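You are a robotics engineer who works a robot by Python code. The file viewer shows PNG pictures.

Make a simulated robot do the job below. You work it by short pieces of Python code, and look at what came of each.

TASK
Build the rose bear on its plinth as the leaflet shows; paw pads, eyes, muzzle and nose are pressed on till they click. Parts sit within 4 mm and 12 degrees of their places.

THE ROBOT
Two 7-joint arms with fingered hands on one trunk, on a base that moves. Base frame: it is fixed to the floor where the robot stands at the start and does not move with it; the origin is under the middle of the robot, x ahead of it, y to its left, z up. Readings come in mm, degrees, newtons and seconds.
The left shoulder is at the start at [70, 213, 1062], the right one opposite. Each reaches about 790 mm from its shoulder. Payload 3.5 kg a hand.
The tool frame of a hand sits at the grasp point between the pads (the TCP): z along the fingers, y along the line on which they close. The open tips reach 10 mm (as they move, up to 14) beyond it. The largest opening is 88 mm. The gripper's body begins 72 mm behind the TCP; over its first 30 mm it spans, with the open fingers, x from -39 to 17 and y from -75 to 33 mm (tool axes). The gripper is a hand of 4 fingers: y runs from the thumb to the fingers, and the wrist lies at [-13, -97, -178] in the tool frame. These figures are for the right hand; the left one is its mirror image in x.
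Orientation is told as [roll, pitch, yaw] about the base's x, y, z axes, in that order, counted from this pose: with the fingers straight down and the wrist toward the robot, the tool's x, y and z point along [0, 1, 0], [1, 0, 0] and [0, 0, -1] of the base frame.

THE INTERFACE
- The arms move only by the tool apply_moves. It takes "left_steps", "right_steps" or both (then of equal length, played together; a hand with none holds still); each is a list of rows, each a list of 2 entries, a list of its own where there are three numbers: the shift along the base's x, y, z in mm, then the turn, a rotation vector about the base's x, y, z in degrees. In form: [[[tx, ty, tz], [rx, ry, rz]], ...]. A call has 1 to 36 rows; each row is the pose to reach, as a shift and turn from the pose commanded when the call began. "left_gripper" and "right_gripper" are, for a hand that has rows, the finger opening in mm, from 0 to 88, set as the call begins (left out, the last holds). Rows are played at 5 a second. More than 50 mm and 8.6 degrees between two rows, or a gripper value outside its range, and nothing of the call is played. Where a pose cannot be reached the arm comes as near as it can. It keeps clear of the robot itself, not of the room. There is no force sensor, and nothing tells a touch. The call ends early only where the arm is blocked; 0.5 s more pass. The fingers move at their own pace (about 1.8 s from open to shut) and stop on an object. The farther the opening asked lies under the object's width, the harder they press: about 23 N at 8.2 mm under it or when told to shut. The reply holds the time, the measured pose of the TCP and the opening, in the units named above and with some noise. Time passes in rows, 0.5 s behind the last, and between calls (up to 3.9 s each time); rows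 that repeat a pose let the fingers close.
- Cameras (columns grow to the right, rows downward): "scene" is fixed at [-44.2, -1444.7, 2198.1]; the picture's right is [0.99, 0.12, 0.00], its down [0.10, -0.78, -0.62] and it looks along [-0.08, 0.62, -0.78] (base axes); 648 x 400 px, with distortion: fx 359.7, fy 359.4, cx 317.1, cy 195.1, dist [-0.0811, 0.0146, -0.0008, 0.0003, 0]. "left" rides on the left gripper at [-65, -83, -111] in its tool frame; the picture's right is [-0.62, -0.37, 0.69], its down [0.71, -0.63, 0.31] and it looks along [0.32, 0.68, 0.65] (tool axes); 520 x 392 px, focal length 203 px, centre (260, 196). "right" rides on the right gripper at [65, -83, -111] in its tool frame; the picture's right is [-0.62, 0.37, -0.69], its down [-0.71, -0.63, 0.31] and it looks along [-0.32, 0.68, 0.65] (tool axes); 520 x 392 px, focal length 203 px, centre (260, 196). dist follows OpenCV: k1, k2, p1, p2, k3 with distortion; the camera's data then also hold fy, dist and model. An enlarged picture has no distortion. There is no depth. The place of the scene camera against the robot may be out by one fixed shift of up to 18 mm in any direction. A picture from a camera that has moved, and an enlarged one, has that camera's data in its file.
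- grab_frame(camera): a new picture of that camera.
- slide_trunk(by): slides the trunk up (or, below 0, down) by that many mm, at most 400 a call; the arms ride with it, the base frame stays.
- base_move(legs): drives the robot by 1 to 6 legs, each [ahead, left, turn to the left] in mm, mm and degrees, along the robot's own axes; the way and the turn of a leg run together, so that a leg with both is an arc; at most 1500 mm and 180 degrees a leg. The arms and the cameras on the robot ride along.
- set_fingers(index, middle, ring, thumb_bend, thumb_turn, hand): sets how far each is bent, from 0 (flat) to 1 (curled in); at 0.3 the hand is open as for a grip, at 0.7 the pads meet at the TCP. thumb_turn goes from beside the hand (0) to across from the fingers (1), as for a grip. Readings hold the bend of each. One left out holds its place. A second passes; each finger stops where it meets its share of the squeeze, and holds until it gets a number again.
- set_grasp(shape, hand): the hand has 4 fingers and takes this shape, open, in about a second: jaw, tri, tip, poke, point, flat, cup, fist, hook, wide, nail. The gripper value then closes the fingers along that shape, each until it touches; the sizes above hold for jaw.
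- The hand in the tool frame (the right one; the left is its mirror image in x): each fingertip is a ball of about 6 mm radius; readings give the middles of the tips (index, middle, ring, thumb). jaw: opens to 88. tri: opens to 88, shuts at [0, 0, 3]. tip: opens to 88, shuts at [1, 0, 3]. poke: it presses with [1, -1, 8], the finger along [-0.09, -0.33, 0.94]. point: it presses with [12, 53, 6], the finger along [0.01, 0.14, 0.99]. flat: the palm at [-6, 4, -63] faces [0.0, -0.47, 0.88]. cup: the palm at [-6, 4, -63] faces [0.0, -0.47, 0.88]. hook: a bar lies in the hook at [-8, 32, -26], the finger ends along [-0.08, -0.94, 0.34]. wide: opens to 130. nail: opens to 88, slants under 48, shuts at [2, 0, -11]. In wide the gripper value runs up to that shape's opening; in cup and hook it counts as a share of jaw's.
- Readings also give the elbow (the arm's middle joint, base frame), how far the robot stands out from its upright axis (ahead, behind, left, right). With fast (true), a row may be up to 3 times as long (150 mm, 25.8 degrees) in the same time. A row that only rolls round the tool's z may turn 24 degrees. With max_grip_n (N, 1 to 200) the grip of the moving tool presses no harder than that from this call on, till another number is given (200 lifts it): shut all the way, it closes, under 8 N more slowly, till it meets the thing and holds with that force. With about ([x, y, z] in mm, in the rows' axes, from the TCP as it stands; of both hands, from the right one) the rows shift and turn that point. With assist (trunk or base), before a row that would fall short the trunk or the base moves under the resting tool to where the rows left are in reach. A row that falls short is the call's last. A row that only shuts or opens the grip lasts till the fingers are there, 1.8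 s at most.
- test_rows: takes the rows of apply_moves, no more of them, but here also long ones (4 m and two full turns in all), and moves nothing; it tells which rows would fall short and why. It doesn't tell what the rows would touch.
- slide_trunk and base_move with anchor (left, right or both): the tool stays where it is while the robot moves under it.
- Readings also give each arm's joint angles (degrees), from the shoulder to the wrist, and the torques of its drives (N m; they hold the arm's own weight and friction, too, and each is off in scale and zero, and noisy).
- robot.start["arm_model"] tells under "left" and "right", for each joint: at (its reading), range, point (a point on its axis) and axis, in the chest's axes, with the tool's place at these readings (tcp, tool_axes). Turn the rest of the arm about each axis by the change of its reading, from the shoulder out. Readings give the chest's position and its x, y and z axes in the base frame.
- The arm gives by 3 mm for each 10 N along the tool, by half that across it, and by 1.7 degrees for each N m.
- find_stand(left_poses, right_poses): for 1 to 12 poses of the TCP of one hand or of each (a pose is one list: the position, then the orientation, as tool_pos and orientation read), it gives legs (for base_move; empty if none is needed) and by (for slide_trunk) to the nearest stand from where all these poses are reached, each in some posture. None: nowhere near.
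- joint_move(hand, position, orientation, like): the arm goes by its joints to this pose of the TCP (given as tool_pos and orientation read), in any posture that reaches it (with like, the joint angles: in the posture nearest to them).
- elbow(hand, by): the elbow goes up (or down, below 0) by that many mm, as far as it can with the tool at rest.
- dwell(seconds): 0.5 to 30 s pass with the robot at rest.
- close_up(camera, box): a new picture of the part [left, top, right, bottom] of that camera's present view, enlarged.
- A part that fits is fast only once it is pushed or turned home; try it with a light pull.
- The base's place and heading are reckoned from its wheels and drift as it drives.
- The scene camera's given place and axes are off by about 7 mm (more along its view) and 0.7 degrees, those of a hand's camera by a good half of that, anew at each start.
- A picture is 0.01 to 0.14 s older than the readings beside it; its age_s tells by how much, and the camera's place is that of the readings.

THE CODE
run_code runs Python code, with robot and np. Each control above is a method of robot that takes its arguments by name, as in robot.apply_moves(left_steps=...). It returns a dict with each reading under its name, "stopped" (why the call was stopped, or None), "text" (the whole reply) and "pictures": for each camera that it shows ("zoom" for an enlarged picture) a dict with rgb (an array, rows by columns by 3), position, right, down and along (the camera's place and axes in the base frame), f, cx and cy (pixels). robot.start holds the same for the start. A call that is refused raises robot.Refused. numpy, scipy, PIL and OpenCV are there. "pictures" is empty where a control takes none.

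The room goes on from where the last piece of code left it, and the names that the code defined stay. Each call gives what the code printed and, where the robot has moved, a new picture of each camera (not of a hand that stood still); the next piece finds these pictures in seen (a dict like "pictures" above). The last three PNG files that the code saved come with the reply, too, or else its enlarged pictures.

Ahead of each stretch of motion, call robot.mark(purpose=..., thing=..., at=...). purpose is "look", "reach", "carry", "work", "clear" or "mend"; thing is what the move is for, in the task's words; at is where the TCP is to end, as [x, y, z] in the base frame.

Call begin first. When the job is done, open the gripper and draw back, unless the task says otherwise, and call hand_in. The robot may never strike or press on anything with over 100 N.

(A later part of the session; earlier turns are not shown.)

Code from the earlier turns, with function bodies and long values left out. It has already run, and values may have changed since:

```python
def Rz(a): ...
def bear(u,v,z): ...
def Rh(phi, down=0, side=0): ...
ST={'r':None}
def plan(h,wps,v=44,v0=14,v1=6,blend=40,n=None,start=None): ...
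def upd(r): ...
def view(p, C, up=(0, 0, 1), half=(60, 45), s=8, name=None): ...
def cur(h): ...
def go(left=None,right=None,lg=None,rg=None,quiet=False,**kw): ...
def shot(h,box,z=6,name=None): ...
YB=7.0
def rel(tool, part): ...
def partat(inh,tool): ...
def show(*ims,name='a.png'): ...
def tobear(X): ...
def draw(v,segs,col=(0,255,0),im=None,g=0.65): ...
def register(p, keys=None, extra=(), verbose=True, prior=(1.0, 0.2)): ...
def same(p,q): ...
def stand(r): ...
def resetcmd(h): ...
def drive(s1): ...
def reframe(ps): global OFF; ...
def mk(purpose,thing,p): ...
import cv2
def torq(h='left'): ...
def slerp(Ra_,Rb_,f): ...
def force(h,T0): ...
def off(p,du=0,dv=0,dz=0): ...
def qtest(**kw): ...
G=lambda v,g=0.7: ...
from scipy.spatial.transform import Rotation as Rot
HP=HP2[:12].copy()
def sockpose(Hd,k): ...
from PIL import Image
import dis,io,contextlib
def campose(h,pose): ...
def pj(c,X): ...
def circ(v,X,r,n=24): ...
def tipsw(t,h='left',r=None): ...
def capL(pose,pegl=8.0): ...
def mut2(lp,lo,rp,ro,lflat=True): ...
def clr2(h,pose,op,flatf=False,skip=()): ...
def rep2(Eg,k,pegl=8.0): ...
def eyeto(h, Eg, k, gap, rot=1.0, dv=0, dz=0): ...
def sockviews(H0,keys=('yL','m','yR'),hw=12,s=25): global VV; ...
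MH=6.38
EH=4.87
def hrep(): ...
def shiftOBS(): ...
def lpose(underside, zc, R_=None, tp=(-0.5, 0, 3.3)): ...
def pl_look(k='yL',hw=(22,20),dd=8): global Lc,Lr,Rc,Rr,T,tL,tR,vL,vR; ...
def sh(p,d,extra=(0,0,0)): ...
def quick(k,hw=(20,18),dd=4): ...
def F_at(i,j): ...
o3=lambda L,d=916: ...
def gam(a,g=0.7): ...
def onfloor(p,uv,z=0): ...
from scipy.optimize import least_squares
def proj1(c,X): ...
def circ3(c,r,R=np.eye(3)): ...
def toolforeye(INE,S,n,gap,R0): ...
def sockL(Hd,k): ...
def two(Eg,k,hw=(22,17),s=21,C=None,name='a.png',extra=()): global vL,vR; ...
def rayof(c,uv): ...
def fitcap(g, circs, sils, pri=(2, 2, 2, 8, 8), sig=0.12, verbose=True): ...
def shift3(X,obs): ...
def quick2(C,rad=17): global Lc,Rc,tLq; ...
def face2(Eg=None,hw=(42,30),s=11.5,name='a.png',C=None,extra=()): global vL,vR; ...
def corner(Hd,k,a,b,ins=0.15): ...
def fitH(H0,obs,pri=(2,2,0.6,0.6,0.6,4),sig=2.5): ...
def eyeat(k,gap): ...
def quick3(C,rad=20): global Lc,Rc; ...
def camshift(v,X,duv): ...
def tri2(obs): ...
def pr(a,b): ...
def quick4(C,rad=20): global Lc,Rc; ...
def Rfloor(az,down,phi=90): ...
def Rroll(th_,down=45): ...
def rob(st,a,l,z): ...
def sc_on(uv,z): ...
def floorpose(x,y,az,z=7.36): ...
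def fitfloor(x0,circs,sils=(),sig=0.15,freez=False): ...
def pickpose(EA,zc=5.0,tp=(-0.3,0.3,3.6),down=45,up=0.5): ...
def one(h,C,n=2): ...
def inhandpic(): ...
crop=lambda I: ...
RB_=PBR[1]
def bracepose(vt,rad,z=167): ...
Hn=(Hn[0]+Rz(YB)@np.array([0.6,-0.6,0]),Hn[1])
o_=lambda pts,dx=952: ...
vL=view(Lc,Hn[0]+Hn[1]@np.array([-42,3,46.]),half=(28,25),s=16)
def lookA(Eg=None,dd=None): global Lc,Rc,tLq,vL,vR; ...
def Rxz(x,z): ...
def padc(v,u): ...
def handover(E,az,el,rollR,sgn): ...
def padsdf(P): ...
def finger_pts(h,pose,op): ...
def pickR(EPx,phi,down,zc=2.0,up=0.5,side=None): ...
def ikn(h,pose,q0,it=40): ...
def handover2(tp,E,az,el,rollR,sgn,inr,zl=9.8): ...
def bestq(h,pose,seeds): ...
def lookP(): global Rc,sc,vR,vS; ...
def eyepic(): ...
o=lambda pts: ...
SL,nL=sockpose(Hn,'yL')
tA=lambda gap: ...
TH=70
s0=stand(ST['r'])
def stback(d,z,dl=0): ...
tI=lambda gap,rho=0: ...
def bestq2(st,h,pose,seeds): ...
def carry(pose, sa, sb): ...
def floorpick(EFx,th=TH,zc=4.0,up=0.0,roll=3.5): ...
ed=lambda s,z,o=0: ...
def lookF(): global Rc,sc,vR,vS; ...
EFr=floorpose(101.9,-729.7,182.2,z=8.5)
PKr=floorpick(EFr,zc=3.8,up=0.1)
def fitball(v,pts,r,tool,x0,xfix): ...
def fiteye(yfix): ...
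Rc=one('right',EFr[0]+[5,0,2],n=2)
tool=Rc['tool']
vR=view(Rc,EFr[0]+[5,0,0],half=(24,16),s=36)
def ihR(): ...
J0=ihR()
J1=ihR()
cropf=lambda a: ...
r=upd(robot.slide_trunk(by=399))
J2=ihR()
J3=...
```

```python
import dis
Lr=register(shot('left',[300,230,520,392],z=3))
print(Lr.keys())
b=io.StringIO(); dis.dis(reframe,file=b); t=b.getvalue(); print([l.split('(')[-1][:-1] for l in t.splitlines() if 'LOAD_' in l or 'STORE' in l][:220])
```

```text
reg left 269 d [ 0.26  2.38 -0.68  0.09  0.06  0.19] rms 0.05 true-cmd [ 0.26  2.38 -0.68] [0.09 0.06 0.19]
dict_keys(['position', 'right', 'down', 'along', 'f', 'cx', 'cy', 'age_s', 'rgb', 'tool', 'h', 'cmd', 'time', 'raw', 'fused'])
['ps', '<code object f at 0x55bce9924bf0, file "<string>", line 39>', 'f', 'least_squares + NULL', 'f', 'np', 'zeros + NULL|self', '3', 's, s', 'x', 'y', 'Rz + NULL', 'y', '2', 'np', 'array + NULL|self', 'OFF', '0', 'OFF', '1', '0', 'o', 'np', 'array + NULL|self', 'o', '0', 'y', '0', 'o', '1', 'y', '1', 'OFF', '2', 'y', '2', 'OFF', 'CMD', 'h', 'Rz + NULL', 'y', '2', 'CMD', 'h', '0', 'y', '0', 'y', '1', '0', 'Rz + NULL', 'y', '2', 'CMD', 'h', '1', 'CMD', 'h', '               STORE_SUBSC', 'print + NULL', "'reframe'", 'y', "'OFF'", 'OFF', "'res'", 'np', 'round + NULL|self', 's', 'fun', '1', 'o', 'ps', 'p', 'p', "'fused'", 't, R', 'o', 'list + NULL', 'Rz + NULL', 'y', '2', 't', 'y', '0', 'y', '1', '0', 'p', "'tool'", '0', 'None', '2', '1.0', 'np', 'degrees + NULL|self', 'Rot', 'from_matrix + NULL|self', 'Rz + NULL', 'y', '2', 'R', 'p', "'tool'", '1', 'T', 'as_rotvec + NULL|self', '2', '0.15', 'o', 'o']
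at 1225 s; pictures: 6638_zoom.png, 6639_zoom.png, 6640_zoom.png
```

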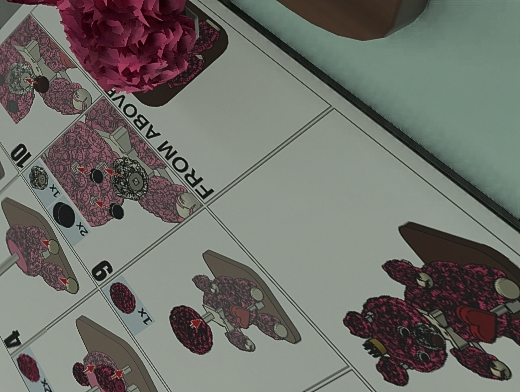

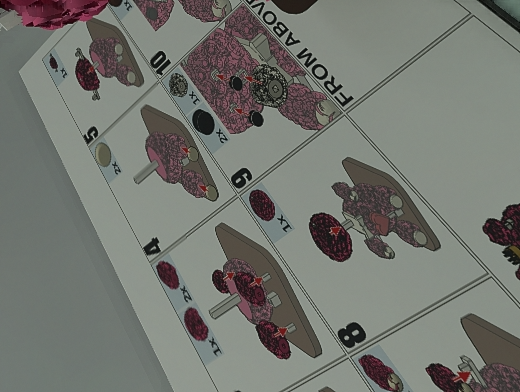

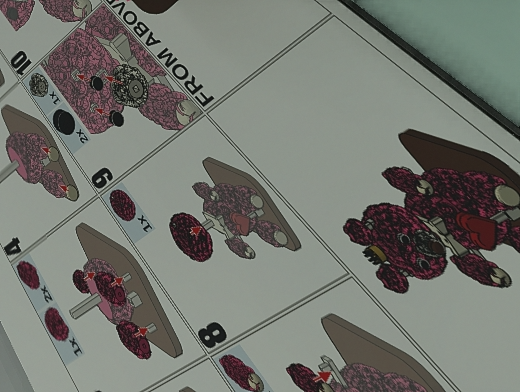

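```python
reframe([Lr]); ST_=stand(ST['r']); print(ST_)
r=upd(robot.set_grasp(shape='poke',hand='left')); print(r['left_fingertips'],r['left_bend'],r['left_opening'])
Lp=robot.grab_frame(camera='left')['pictures']['left']
cr_=cur('right'); cl=cur('left')
Rk=PKr[1]
INF=(np.array([0.1,1.5,3.3])-(Rk.T@EFr[1][:,2])*4.0,Rk.T@EFr[1]); print(INF)
def tI(gap):
    R0=Rot.from_rotvec(-nL*np.radians(0)).as_matrix()@Rh(-90,TH); return toolforeye(INF,SL,nL,gap,R0)
wR=[(np.array([335,-900,860.]),slerp(cr_[1],RB_,0.35)),(bear(-170,-90,225),slerp(cr_[1],RB_,0.85)),(off(tI(55),0,-12,12)[0],slerp(RB_,tI(40)[1],0.8)),tI(32),tI(16)]
pR1=plan('right',wR,v0=8,v1=4); n=len(pR1); print(n)
RP_=Rh(88,0,-12); tipP=np.array(r['left_fingertips'][0])
def tP(d,R=None,dv=0,dz=0):
    R=RP_ if R is None else R
    return (SL+nL*d+Hn[1][:,1]*dv+Hn[1][:,2]*dz-R@tipP,R)
LS=tP(62,dv=10,dz=-3)
pL1=plan('left',[LS],n=n)
print([clr2('right',p,12) for p in pR1]); print([mut2(a,0,b,12,False)[0] for a,b in zip(pL1,pR1)]); print(np.round(tobear(LS[0])),np.round(tobear(cl[0])))
print(qtest(left=pL1,right=pR1)); show(gam(Lp['rgb'],0.5))
```

```text
reframe [-1.82  0.66  0.19] OFF [-0.75 -4.51  1.01] res [-0.  0. -0.]
(np.float64(52.99990895836059), np.float64(-444.2332289517188), np.float64(-23.391717081594635), 1143.2)
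[[-2.4, 4.8, 2.5], [8.3, -3.3, -35.0], [21.3, -5.9, -42.2], [-9.0, 2.2, -31.1]] [0.7, 0.9, 0.92, 1.0, 0.94] 0.2
(array([-3.66,  1.5 ,  4.67]), array([[-0.34, -0.02,  0.94],
       [-0.06,  1.  , -0.  ],
       [-0.94, -0.06, -0.34]]))
28
[(114.5, 'table'), (115.0, 'table'), (116.8, 'table'), (120.1, 'table'), (126.9, 'table'), (143.1, 'press'), (143.5, 'press'), (145.4, 'press'), (141.6, 'press'), (131.2, 'press'), (124.7, 'press'), (116.1, 'pad2'), (104.0, 'pad2'), (94.1, 'pad2'), (85.1, 'pad2'), (81.8, 'pad2'), (83.0, 'pad2'), (86.6, 'pad2'), (83.5, 'pad2'), (85.0, 'pad2'), (84.4, 'head'), (73.2, 'head'), (63.4, 'head'), (55.8, 'head'), (36.6, 'head'), (22.4, 'head'), (12.5, 'head'), (8.7, 'head')]
[287.6, 272.5, 245.5, 217.2, 195.3, 181.1, 174.3, 156.0, 143.9, 134.9, 129.5, 127.5, 126.2, 126.4, 115.0, 104.4, 93.8, 80.9, 64.1, 48.7, 35.4, 21.7, 13.7, 9.5, 4.0, 7.0, 15.2, 18.7]
[-100.   38.  176.] [-131.   80.  184.]
(True, 'test: every row is in reach')
at 1227 s; pictures: scene, a.png
```

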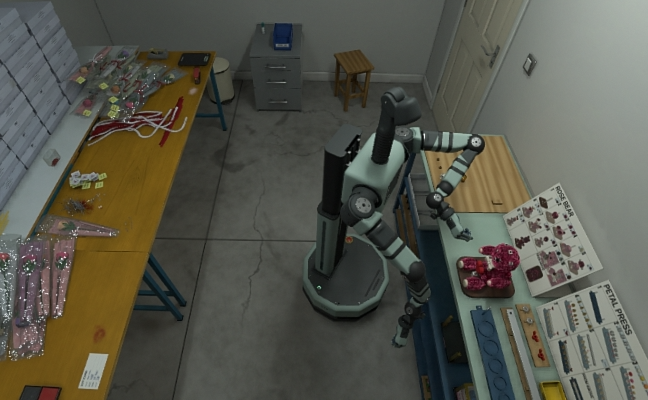

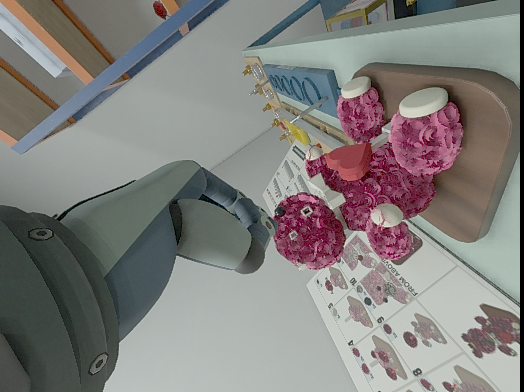

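```python
LS=tP(66,dv=10,dz=-4)
pL1=[cl]*19+plan('left',[LS],n=n-19)
print([mut2(a,0,b,12,False)[0] for a,b in zip(pL1,pR1)][-10:])
mk('mend','eye (to its socket)',tI(16)[0])
r=go(left=pL1,right=pR1); J4=ihR(); print(ST['r']['right_fingertips'])
show(cropf(J3),cropf(J4))
```

```text
[87.5, 72.0, 57.3, 41.1, 27.8, 20.5, 10.9, 11.9, 19.6, 22.7]
t 1233.3 left [ 542.62 -656.95  972.5 ] [90.0, -1.9, -97.4] err [-0.14 -0.67  0.56] [ 0.1  -0.01  0.29] open 0.2 q [118, -11, 24, 118, -17, 91, -122] chest 1144.5
t 1233.3 right [ 590.45 -669.51  977.2 ] [-20.2, -0.2, 92.8] err [0.17 0.27 0.03] [ 0.18  0.22 -0.15] open 9.4 q [118, 8, 33, 69, -14, -49, -104] chest 1144.5
[[0.1, 13.2, 3.9], [-6.6, -2.6, -45.4], [-20.9, -4.8, -51.0], [-0.2, -10.0, 2.7]]
at 1233 s; pictures: scene, right, left, a.png
```

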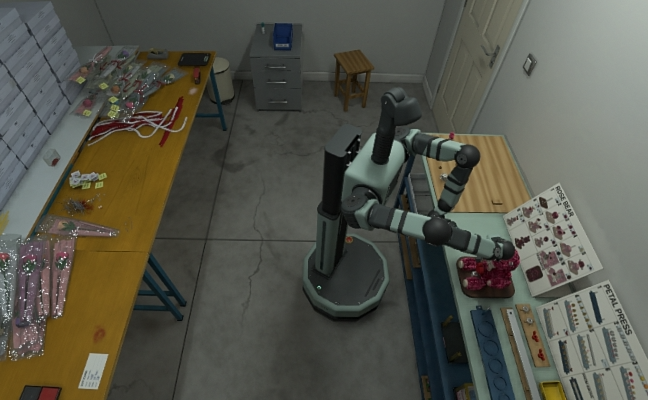

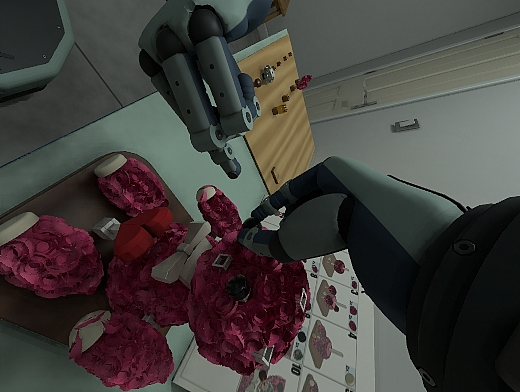

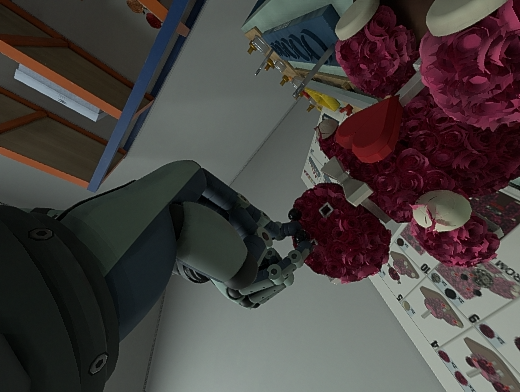

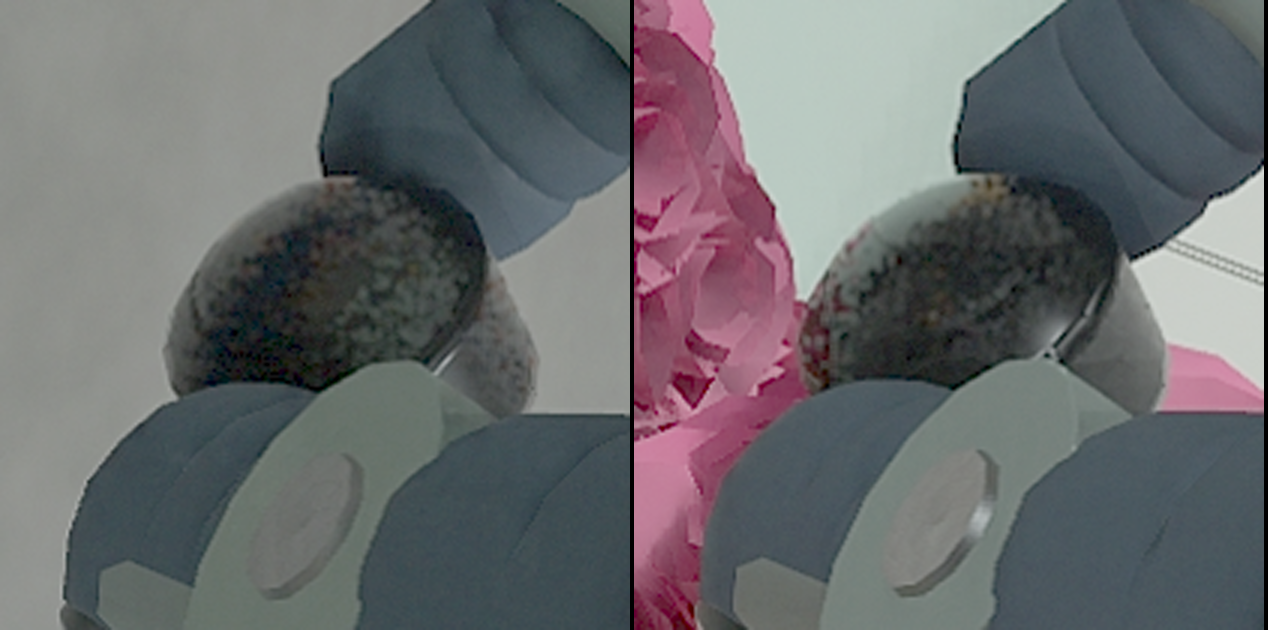

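```python
Rr=register(shot('right',[290,250,400,392],z=4)); Lr=register(shot('left',[390,235,520,392],z=3))
Cf=Hn[0]+Hn[1]@np.array([-42,3,46.])
Rc=same(shot('right',[196,205,282,312],z=6),Rr); Lc=same(shot('left',[268,190,354,262],z=6),Lr)
Eg=partat(INF,Rc['tool']); rep2(Eg,'yL')
def faceV(Eg,hw=(42,32),s=11,extra=()):
    global vL,vR
    vL=view(Lc,Cf,half=hw,s=s); vR=view(Rc,Cf,half=hw,s=s)
    seg=sum([sockL(Hn,k) for k in('yL','m')],[])+capL(eyeat('yR',0.85))+(capL(Eg) if Eg else [])+list(extra)
    Image.fromarray(np.vstack([np.hstack([G(vL,0.55),G(vR,0.55)]),np.hstack([draw(vL,seg,g=0.55),draw(vR,seg,g=0.55)])])).save('a.png'); print('panel',vL['rgb'].shape)
faceV(Eg); hrep()
```

```text
reg right 140 d [-0.53  0.42 -0.19  0.12  0.05  0.09] rms 0.06 true-cmd [-0.7   0.65  0.12] [ 0.31  0.27 -0.02]
reg left 128 d [-0.1   0.12 -0.82  0.07  0.    0.02] rms 0.07 true-cmd [-0.48 -0.04 -0.97] [ 0.06 -0.01  0.22]
underside [-16.67   0.71   0.11] peg tip [-8.67  0.71  0.07] tilt (v,z) deg [-0.  -0.2]
panel (704, 924, 3)
head [ -1.11  -0.48 119.41] [-0.04 -0.41 -1.36]
at 1233 s; pictures: a.png
```

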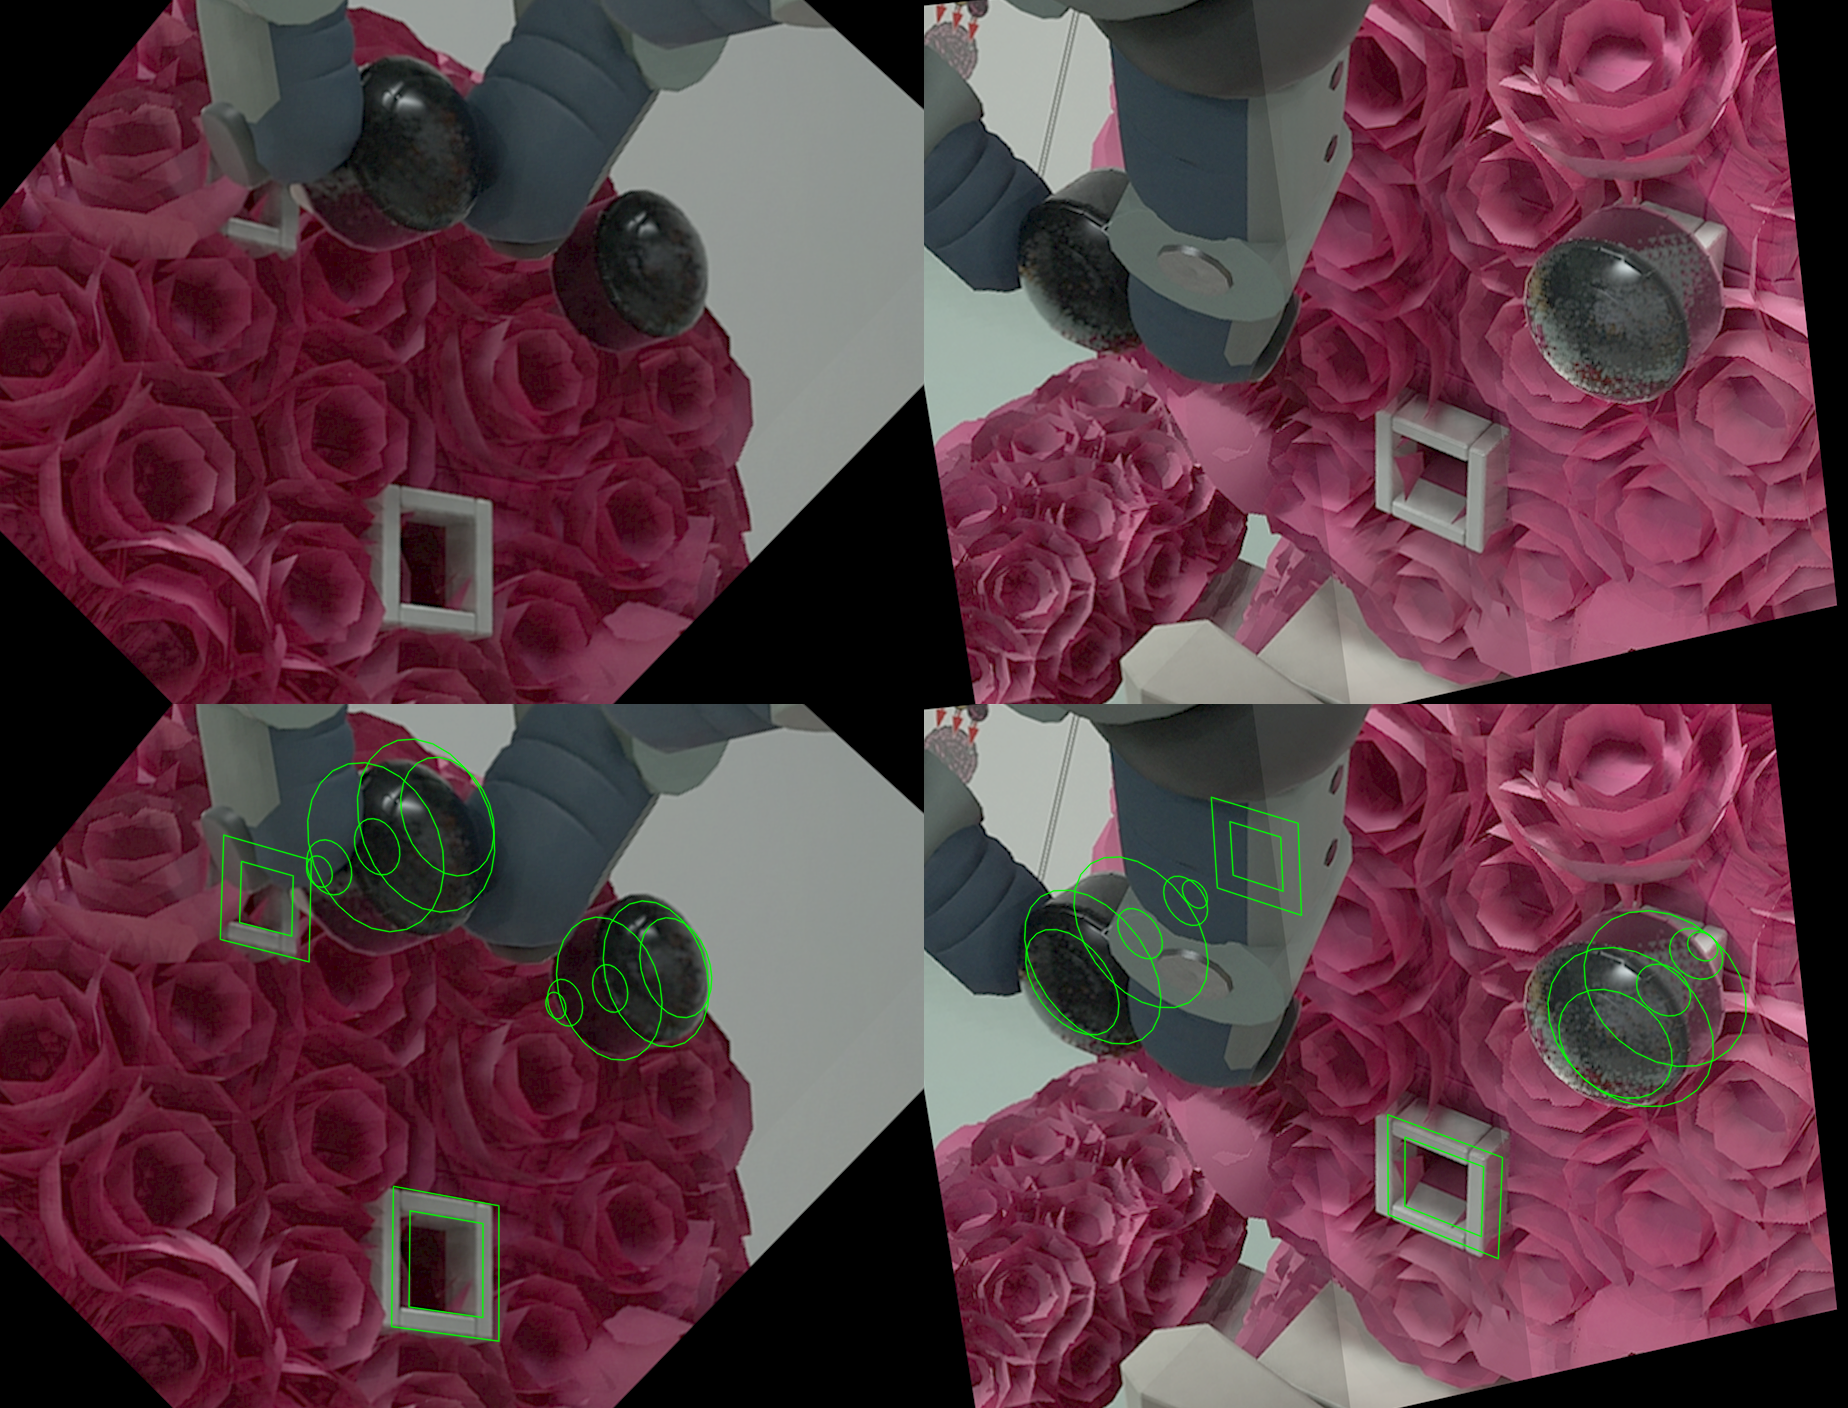

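```python
def fitH2(H0,obs,pri=(2,2,0.4,0.5,0.7,3),sig=2.0):
    # obs: (view, world point under H0, seen uv)
    loc=[(v,H0[1].T@(X-H0[0]),np.array(uv,float)) for v,X,uv in obs]
    def pose(x): return (H0[0]+Rz(YB)@x[:3],Rz(YB)@Rot.from_rotvec(np.radians(x[3:])).as_matrix()@Rz(YB).T@H0[1])
    def res(x):
        Hd=pose(x); return np.r_[np.concatenate([(proj1(v,Hd[0]+Hd[1]@l)-uv)/sig for v,l,uv in loc]),x/np.array(pri)]
    s=least_squares(res,np.zeros(6),loss='soft_l1'); print(np.round(s.x,2),np.round(s.fun[:-6]*sig).astype(int)); return pose(s.x)
def cn(k,a,b,w=None):
    S,n=sockpose(Hn,k); w=(EH if k[0]=='y' else MH) if w is None else w; return S+a*w*Hn[1][:,1]+b*w*Hn[1][:,2]
print(EH,MH,HP[5],HP[9])
EBc=eyeat('yR',0.85); pB_=EBc[0]+EBc[1][:,2]*4
obs=[(vL,cn('m',1,1),(384,484)),(vL,cn('m',-1,1),(492,501)),(vL,cn('m',-1,-1),(492,638)),(vL,cn('m',1,-1),(383,625)),
     (vR,cn('m',1,1),(452,410)),(vR,cn('m',-1,1),(560,453)),(vR,cn('m',-1,-1),(558,553)),(vR,cn('m',1,-1),(453,510)),
     (vL,pB_,proj1(vL,pB_)+(-3,-6)),(vR,pB_,proj1(vR,pB_)+(-23,-4)),(vL,cn('yL',-1,-1)+nL*0.4,(296,253))]
Hn_old=Hn; Hn=fitH2(Hn,obs); hrep(); SL,nL=sockpose(Hn,'yL')
dd_=shift3(Eg[0],[(vL,(-7,18)),(vR,(-6,14))]); Eg=(Eg[0]+dd_,Eg[1]); rep2(Eg,'yL')
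vL=view(Lc,SL+nL*12,half=(22,17),s=21); vR=view(Rc,SL+nL*16,half=(22,17),s=21); seg=capL(Eg)+sockL(Hn,'yL')
Image.fromarray(np.vstack([np.hstack([G(vL,0.5),G(vR,0.55)]),np.hstack([draw(vL,seg,g=0.5),draw(vR,seg,g=0.55)])])).save('a.png'); print(vL['rgb'].shape)
```

```text
4.87 6.38 -35.95419969747407 -36.41896743736682
[-0.41  0.12 -0.22 -0.54  0.   -1.42] [-1 -2  0 -1  1 -2 -1 -1 -2  0  3  0  2  1 -1  0 -3  1 -1  4  2  4]
head [ -1.53  -0.36 119.19] [-0.58 -0.43 -2.78]
underside [-16.71  -0.58  -1.16] peg tip [-8.72 -0.38 -1.2 ] tilt (v,z) deg [ 1.4 -0.3]
(714, 924, 3)
at 1233 s; pictures: a.png
```

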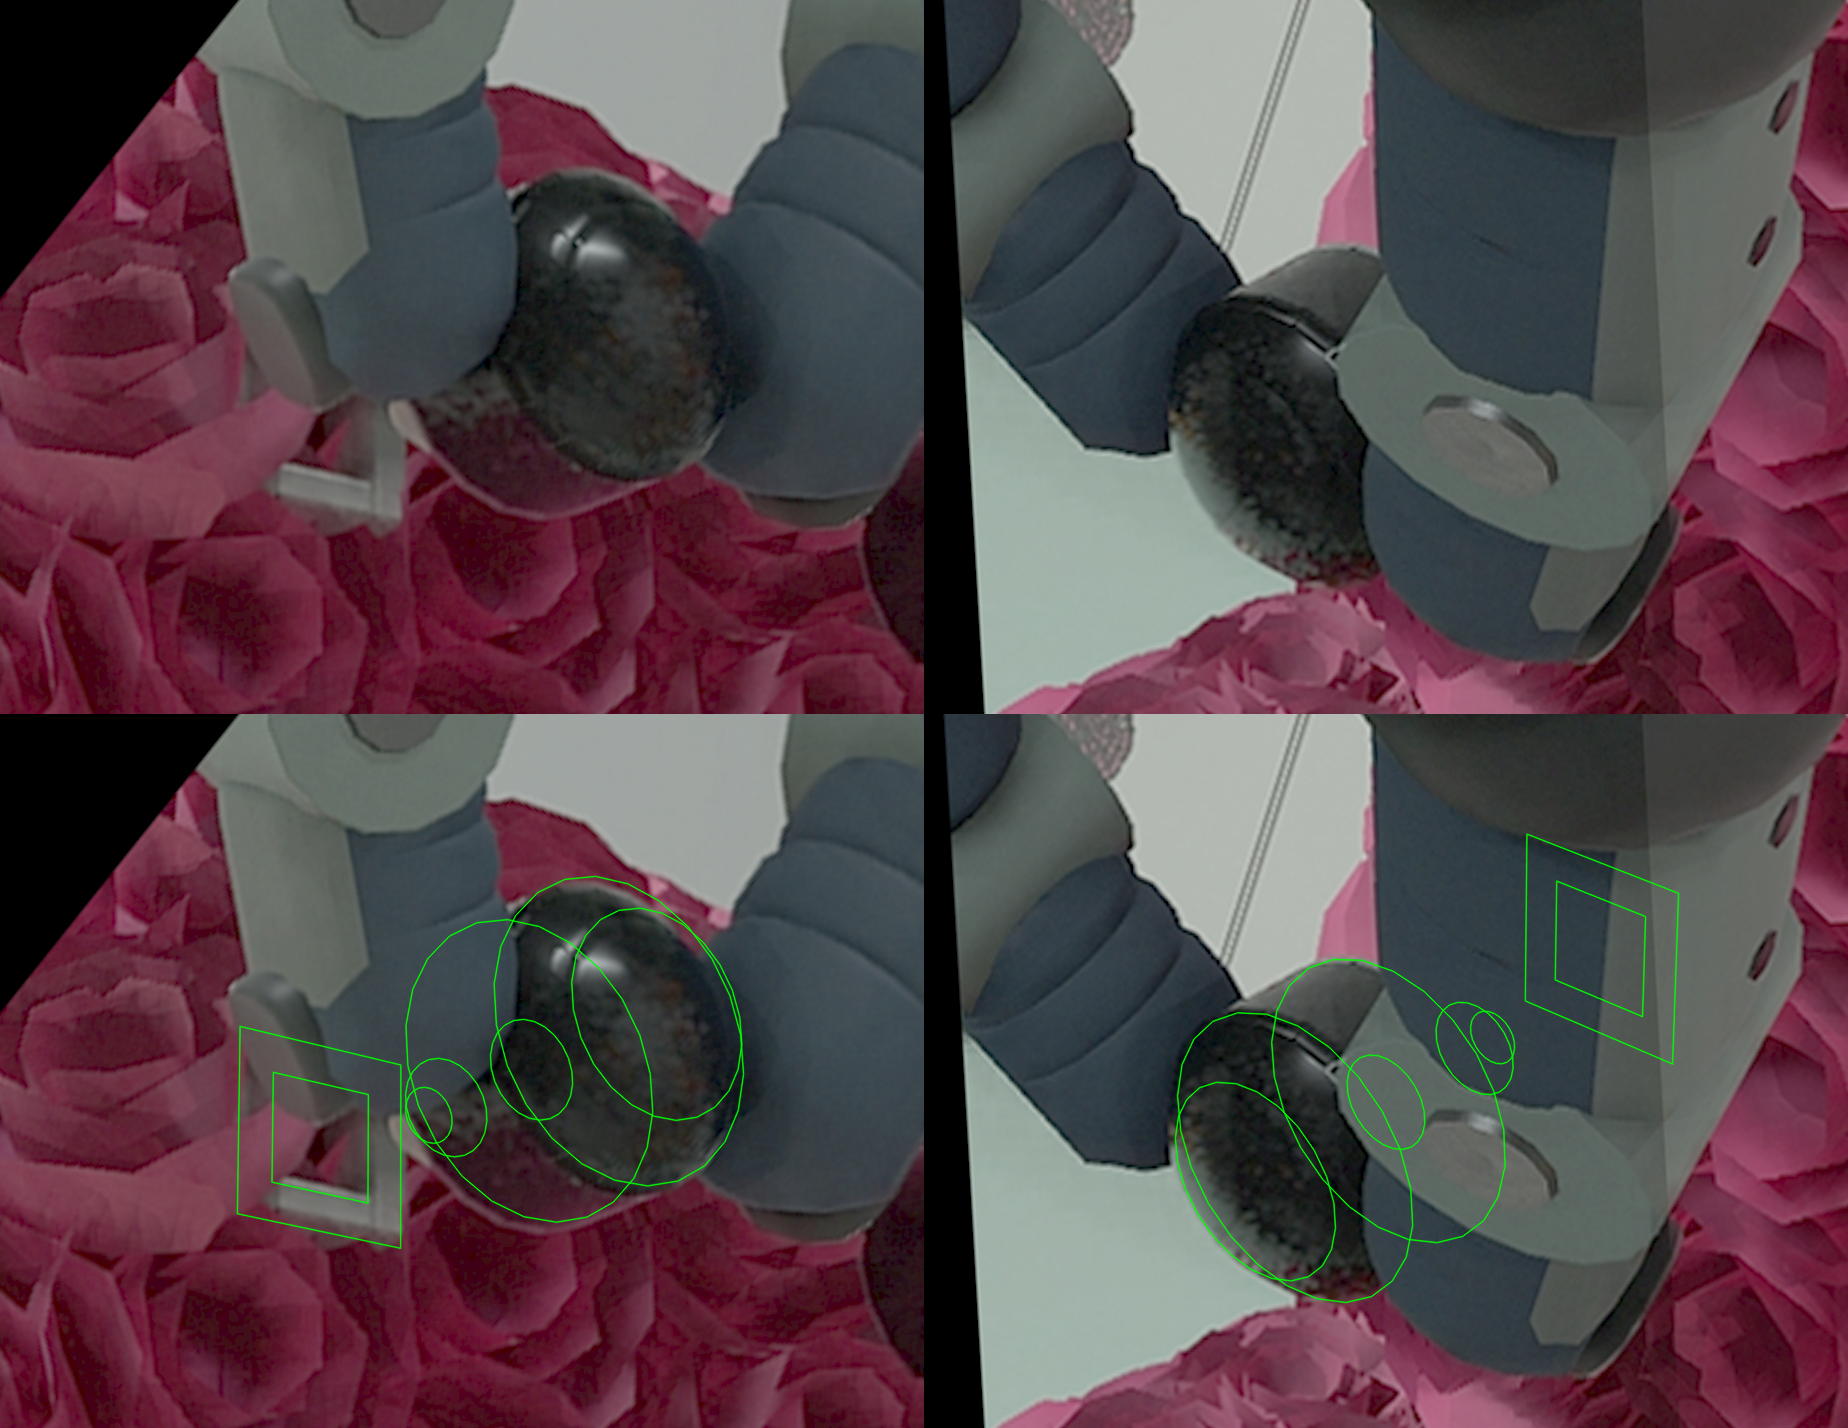

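```python
circs=[(vL,0.25,7.36,[(430,450),(465,490),(510,515),(550,520)]),
       (vL,6.5,7.33,[(515,205),(545,177),(575,169),(620,178),(520,415),(560,460),(610,479),(660,475),(700,450)]),
       (vL,-6.6,2.45,[(389,410),(400,432),(420,447)]),
       (vR,6.5,7.33,[(316,293),(275,312),(250,370),(370,582),(420,584),(455,575)]),(vR,0.25,7.36,[(420,244),(385,255),(455,252)])]
sils=[(vL,7.36,[(590,508),(640,490)]),(vR,7.36,[(340,277),(365,264)])]
Eg=fitcap(Eg,circs,sils); rep2(Eg,'yL'); INF=rel(Rc['tool'],Eg); print(np.round(INF[0],2),np.round(INF[1][:,2],3))
tips=tipsw(Rc['tool'],'right'); print([round((t-Eg[0])@Eg[1][:,2],2) for t in (tips[0],tips[3])])
seg=capL(Eg)+sockL(Hn,'yL')+circ(vL,tips[0],5.7)+circ(vL,tips[3],7.2)
show(draw(vL,seg,g=0.5),draw(vR,capL(Eg),g=0.55))
```

```text
x [ 0.38  0.72 -0.57  0.32  0.48] res [ 0.2  1.1  1.3  1.2  3.5  0.2  1.6  2.7  0.5  1.   0.1  0.5  0.8  0.2  0.   0.9  2.2  1.4  0.7  2.2  1.   0.5  1.8  0.6  2.1  1.   1.7  0.2 -0. ]
underside [-16.31   0.13  -1.73] peg tip [-8.31  0.38 -1.83] tilt (v,z) deg [ 1.7 -0.7]
[-3.33  2.85  6.97] [ 0.94 -0.01 -0.35]
[np.float64(4.22), np.float64(4.5)]
at 1233 s; pictures: a.png
```

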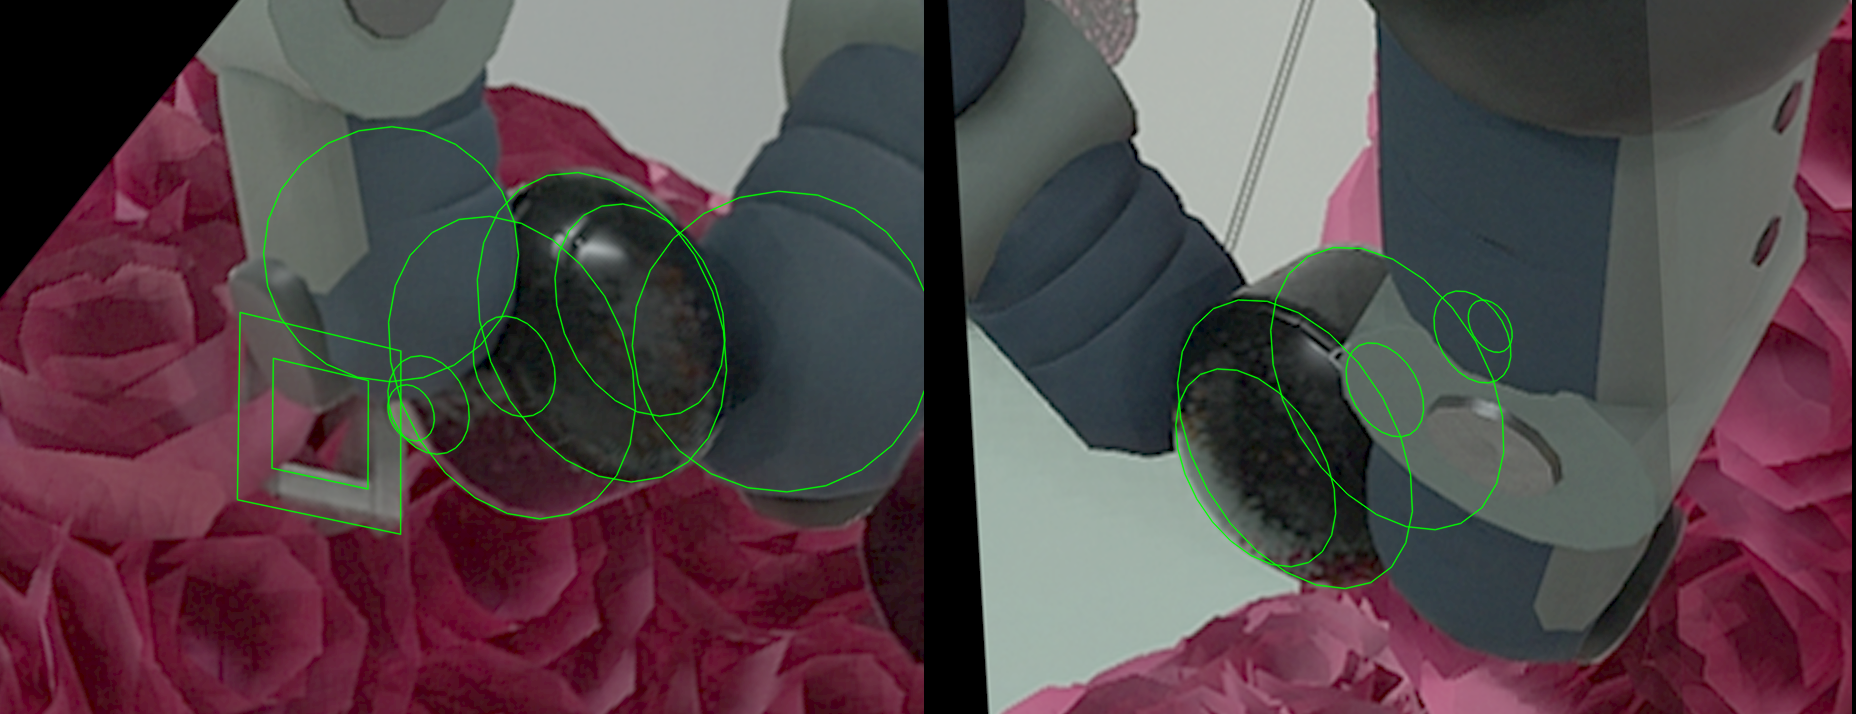

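```python
t=eyeto('right',Eg,'yL',10.3)
r=go(right=plan('right',[t],v=3,v0=3,v1=2))
Eg_prev=Eg
def lookI(Eg=None,hw=(22,17),s=21,extra=(),both=True):
    global Lc,Rc,vL,vR
    Lc=same(shot('left',[268,200,354,265],z=6),Lr)
    Rc=shot('right',[196,205,282,312],z=6); Rc['position']=Rc['position']+dR_; Rc['tool']=(Rc['tool'][0]+dR_,Rc['tool'][1])
    if Eg is None: Eg=partat(INF,Rc['tool'])
    rep2(Eg,'yL')
    vL=view(Lc,SL+nL*8,half=hw,s=s); vR=view(Rc,Cf+[0,0,2],half=(hw[0]*1.75,hw[1]*1.75),s=s/1.75); seg=capL(Eg)+sockL(Hn,'yL')+sockL(Hn,'m')+capL(eyeat('yR',0.85))+list(extra)
    Image.fromarray(np.vstack([np.hstack([G(vL,0.5),G(vR,0.55)]),np.hstack([draw(vL,seg,g=0.5),draw(vR,seg,g=0.55)])])).save('a.png')
    return Eg
dR_=Rr['tool'][0]-Rr['fused'][0]
Eg=lookI()
```

```text
t 1234.5 right [ 595.65 -669.72  979.3 ] [-20.8, -0.1, 91.5] err [-0.44 -0.23  0.42] [0.08 0.34 0.29] open 9.4 q [118, 8, 33, 68, -14, -48, -104] chest 1144.5
underside [-10.64   0.     0.05] peg tip [-2.64  0.05  0.04] tilt (v,z) deg [ 0.4 -0.1]
at 1234 s; pictures: scene, right, a.png
```

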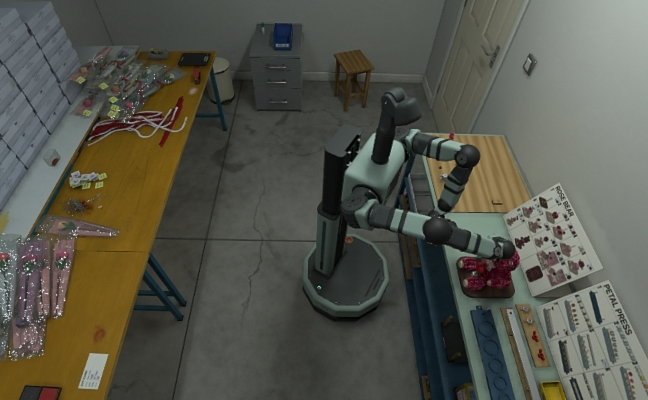

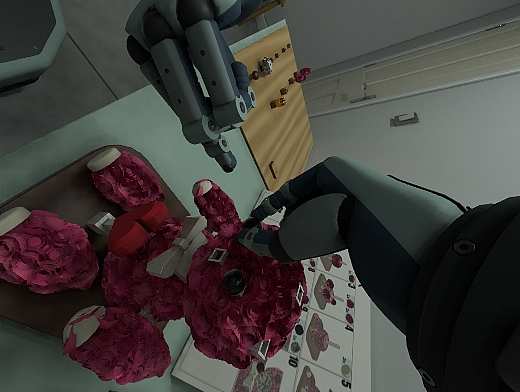

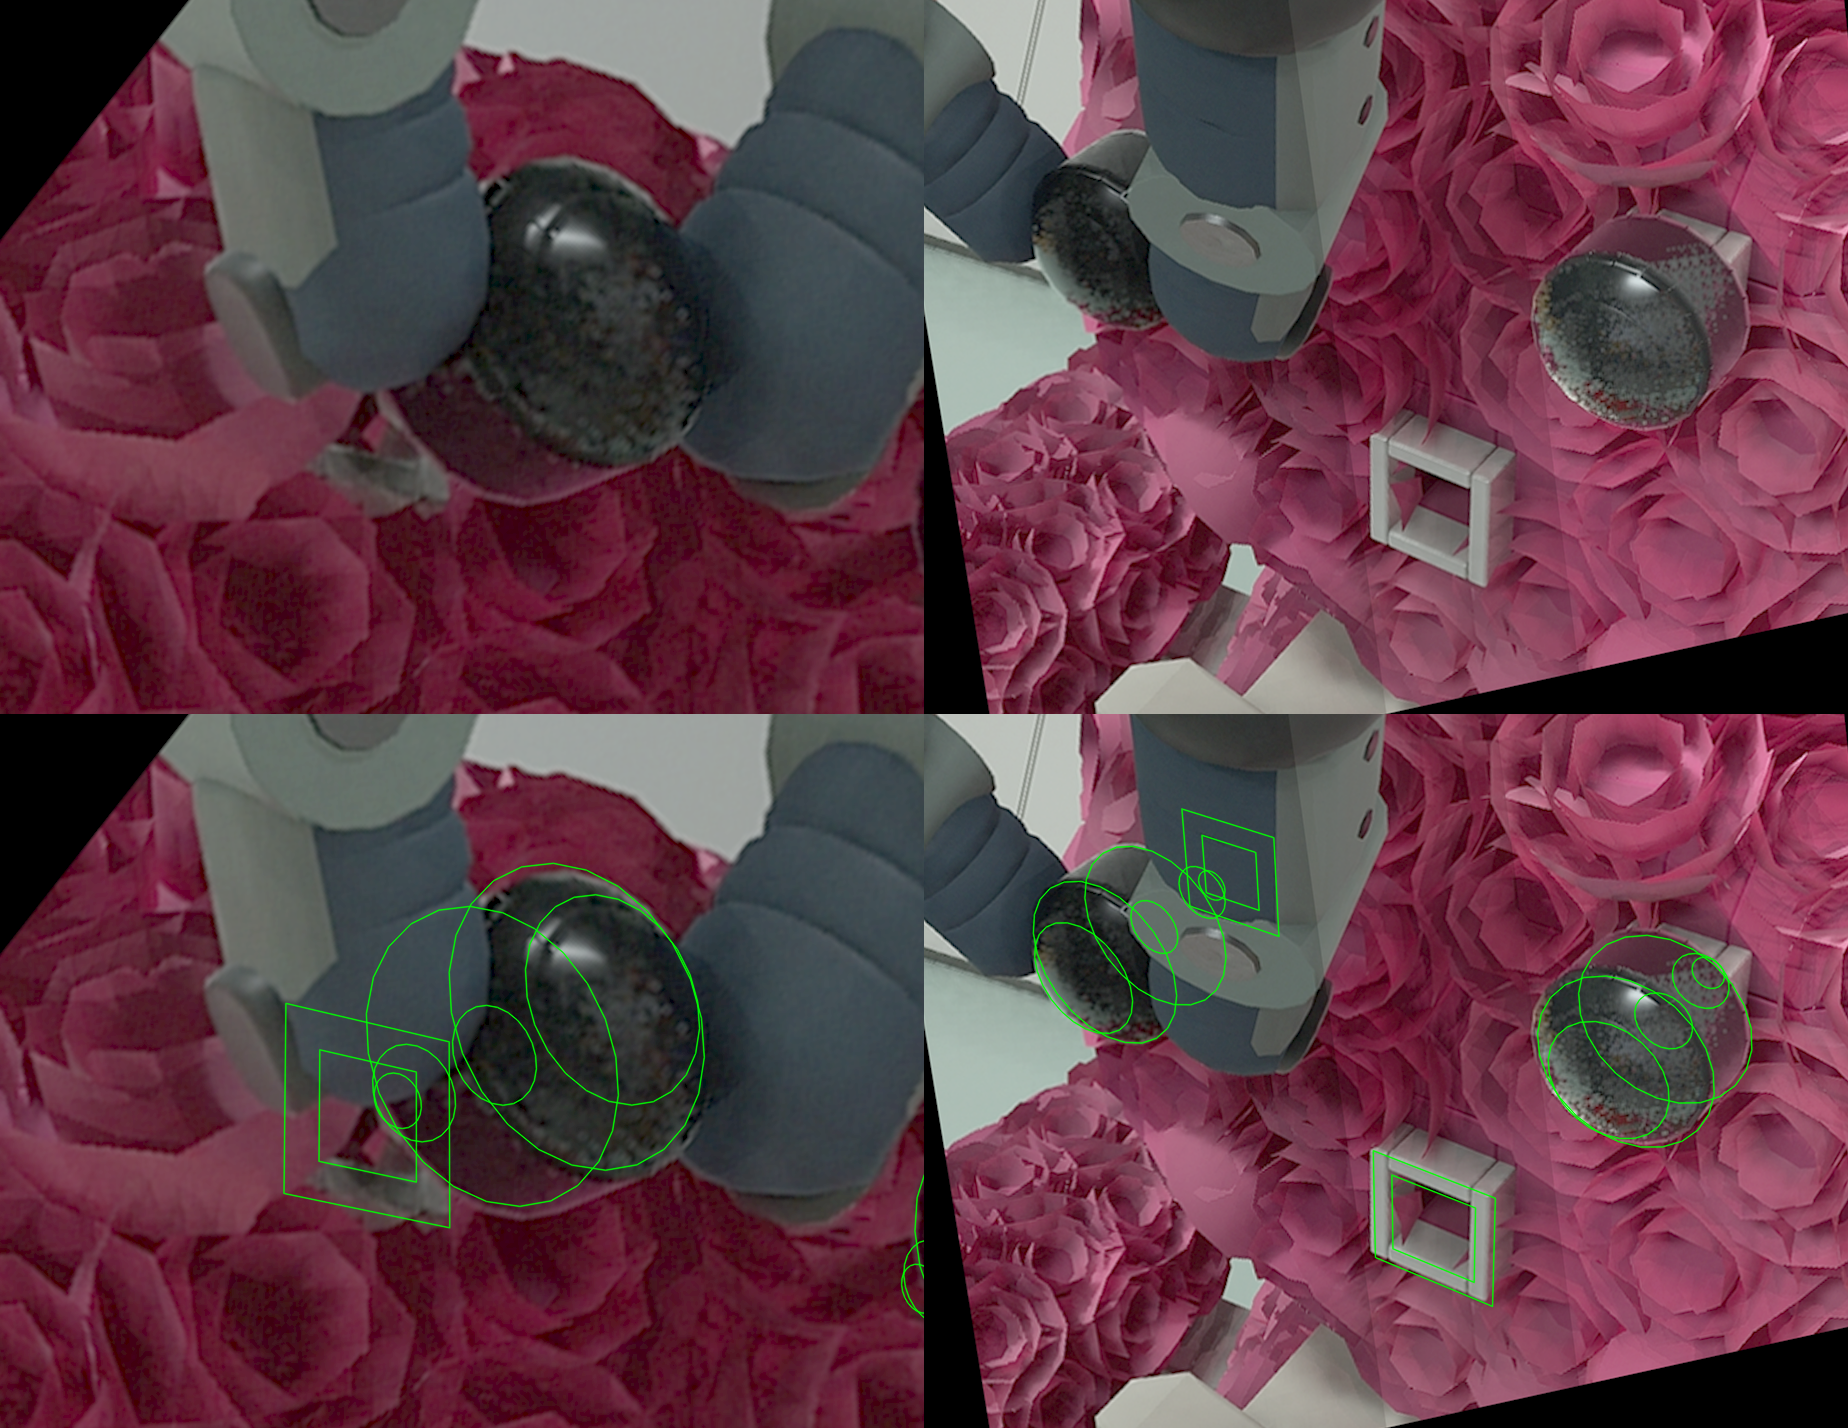

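```python
dd_=shift3(Eg[0],[(vL,(7,11)),(vR,(4,5))]); Eg=(Eg[0]+dd_,Eg[1]); rep2(Eg,'yL')
t1=eyeto('right',Eg,'yL',9.3,rot=0); t2=eyeto('right',Eg,'yL',4.3,rot=0)
mk('carry','eye',t2[0])
T0R=torq('right')
r=go(right=[t1]+plan('right',[t2],v=1.8,v0=1.8,v1=1.2,start=t1))
print(force('right',T0R),ST['r']['right_fingertips'])
Eg=lookI()
```

```text
underside [-10.61  -0.39  -0.37] peg tip [-2.61 -0.34 -0.38] tilt (v,z) deg [ 0.4 -0.1]
t 1235.9 right [ 600.12 -667.74  977.5 ] [-20.8, -0.1, 91.5] err [-2.25  1.08 -1.8 ] [0.08 0.34 0.29] open 9.4 q [117, 7, 33, 66, -14, -49, -103] chest 1144.5
[ 0.6  0.2 -0.6] [[0.1, 13.2, 3.9], [-6.6, -2.6, -45.4], [-20.9, -4.8, -51.0], [0.8, -10.4, 2.4]]
underside [-5.37  0.85 -0.46] peg tip [ 2.63  0.89 -0.47] tilt (v,z) deg [ 0.3 -0. ]
at 1236 s; pictures: scene, right, a.png
```

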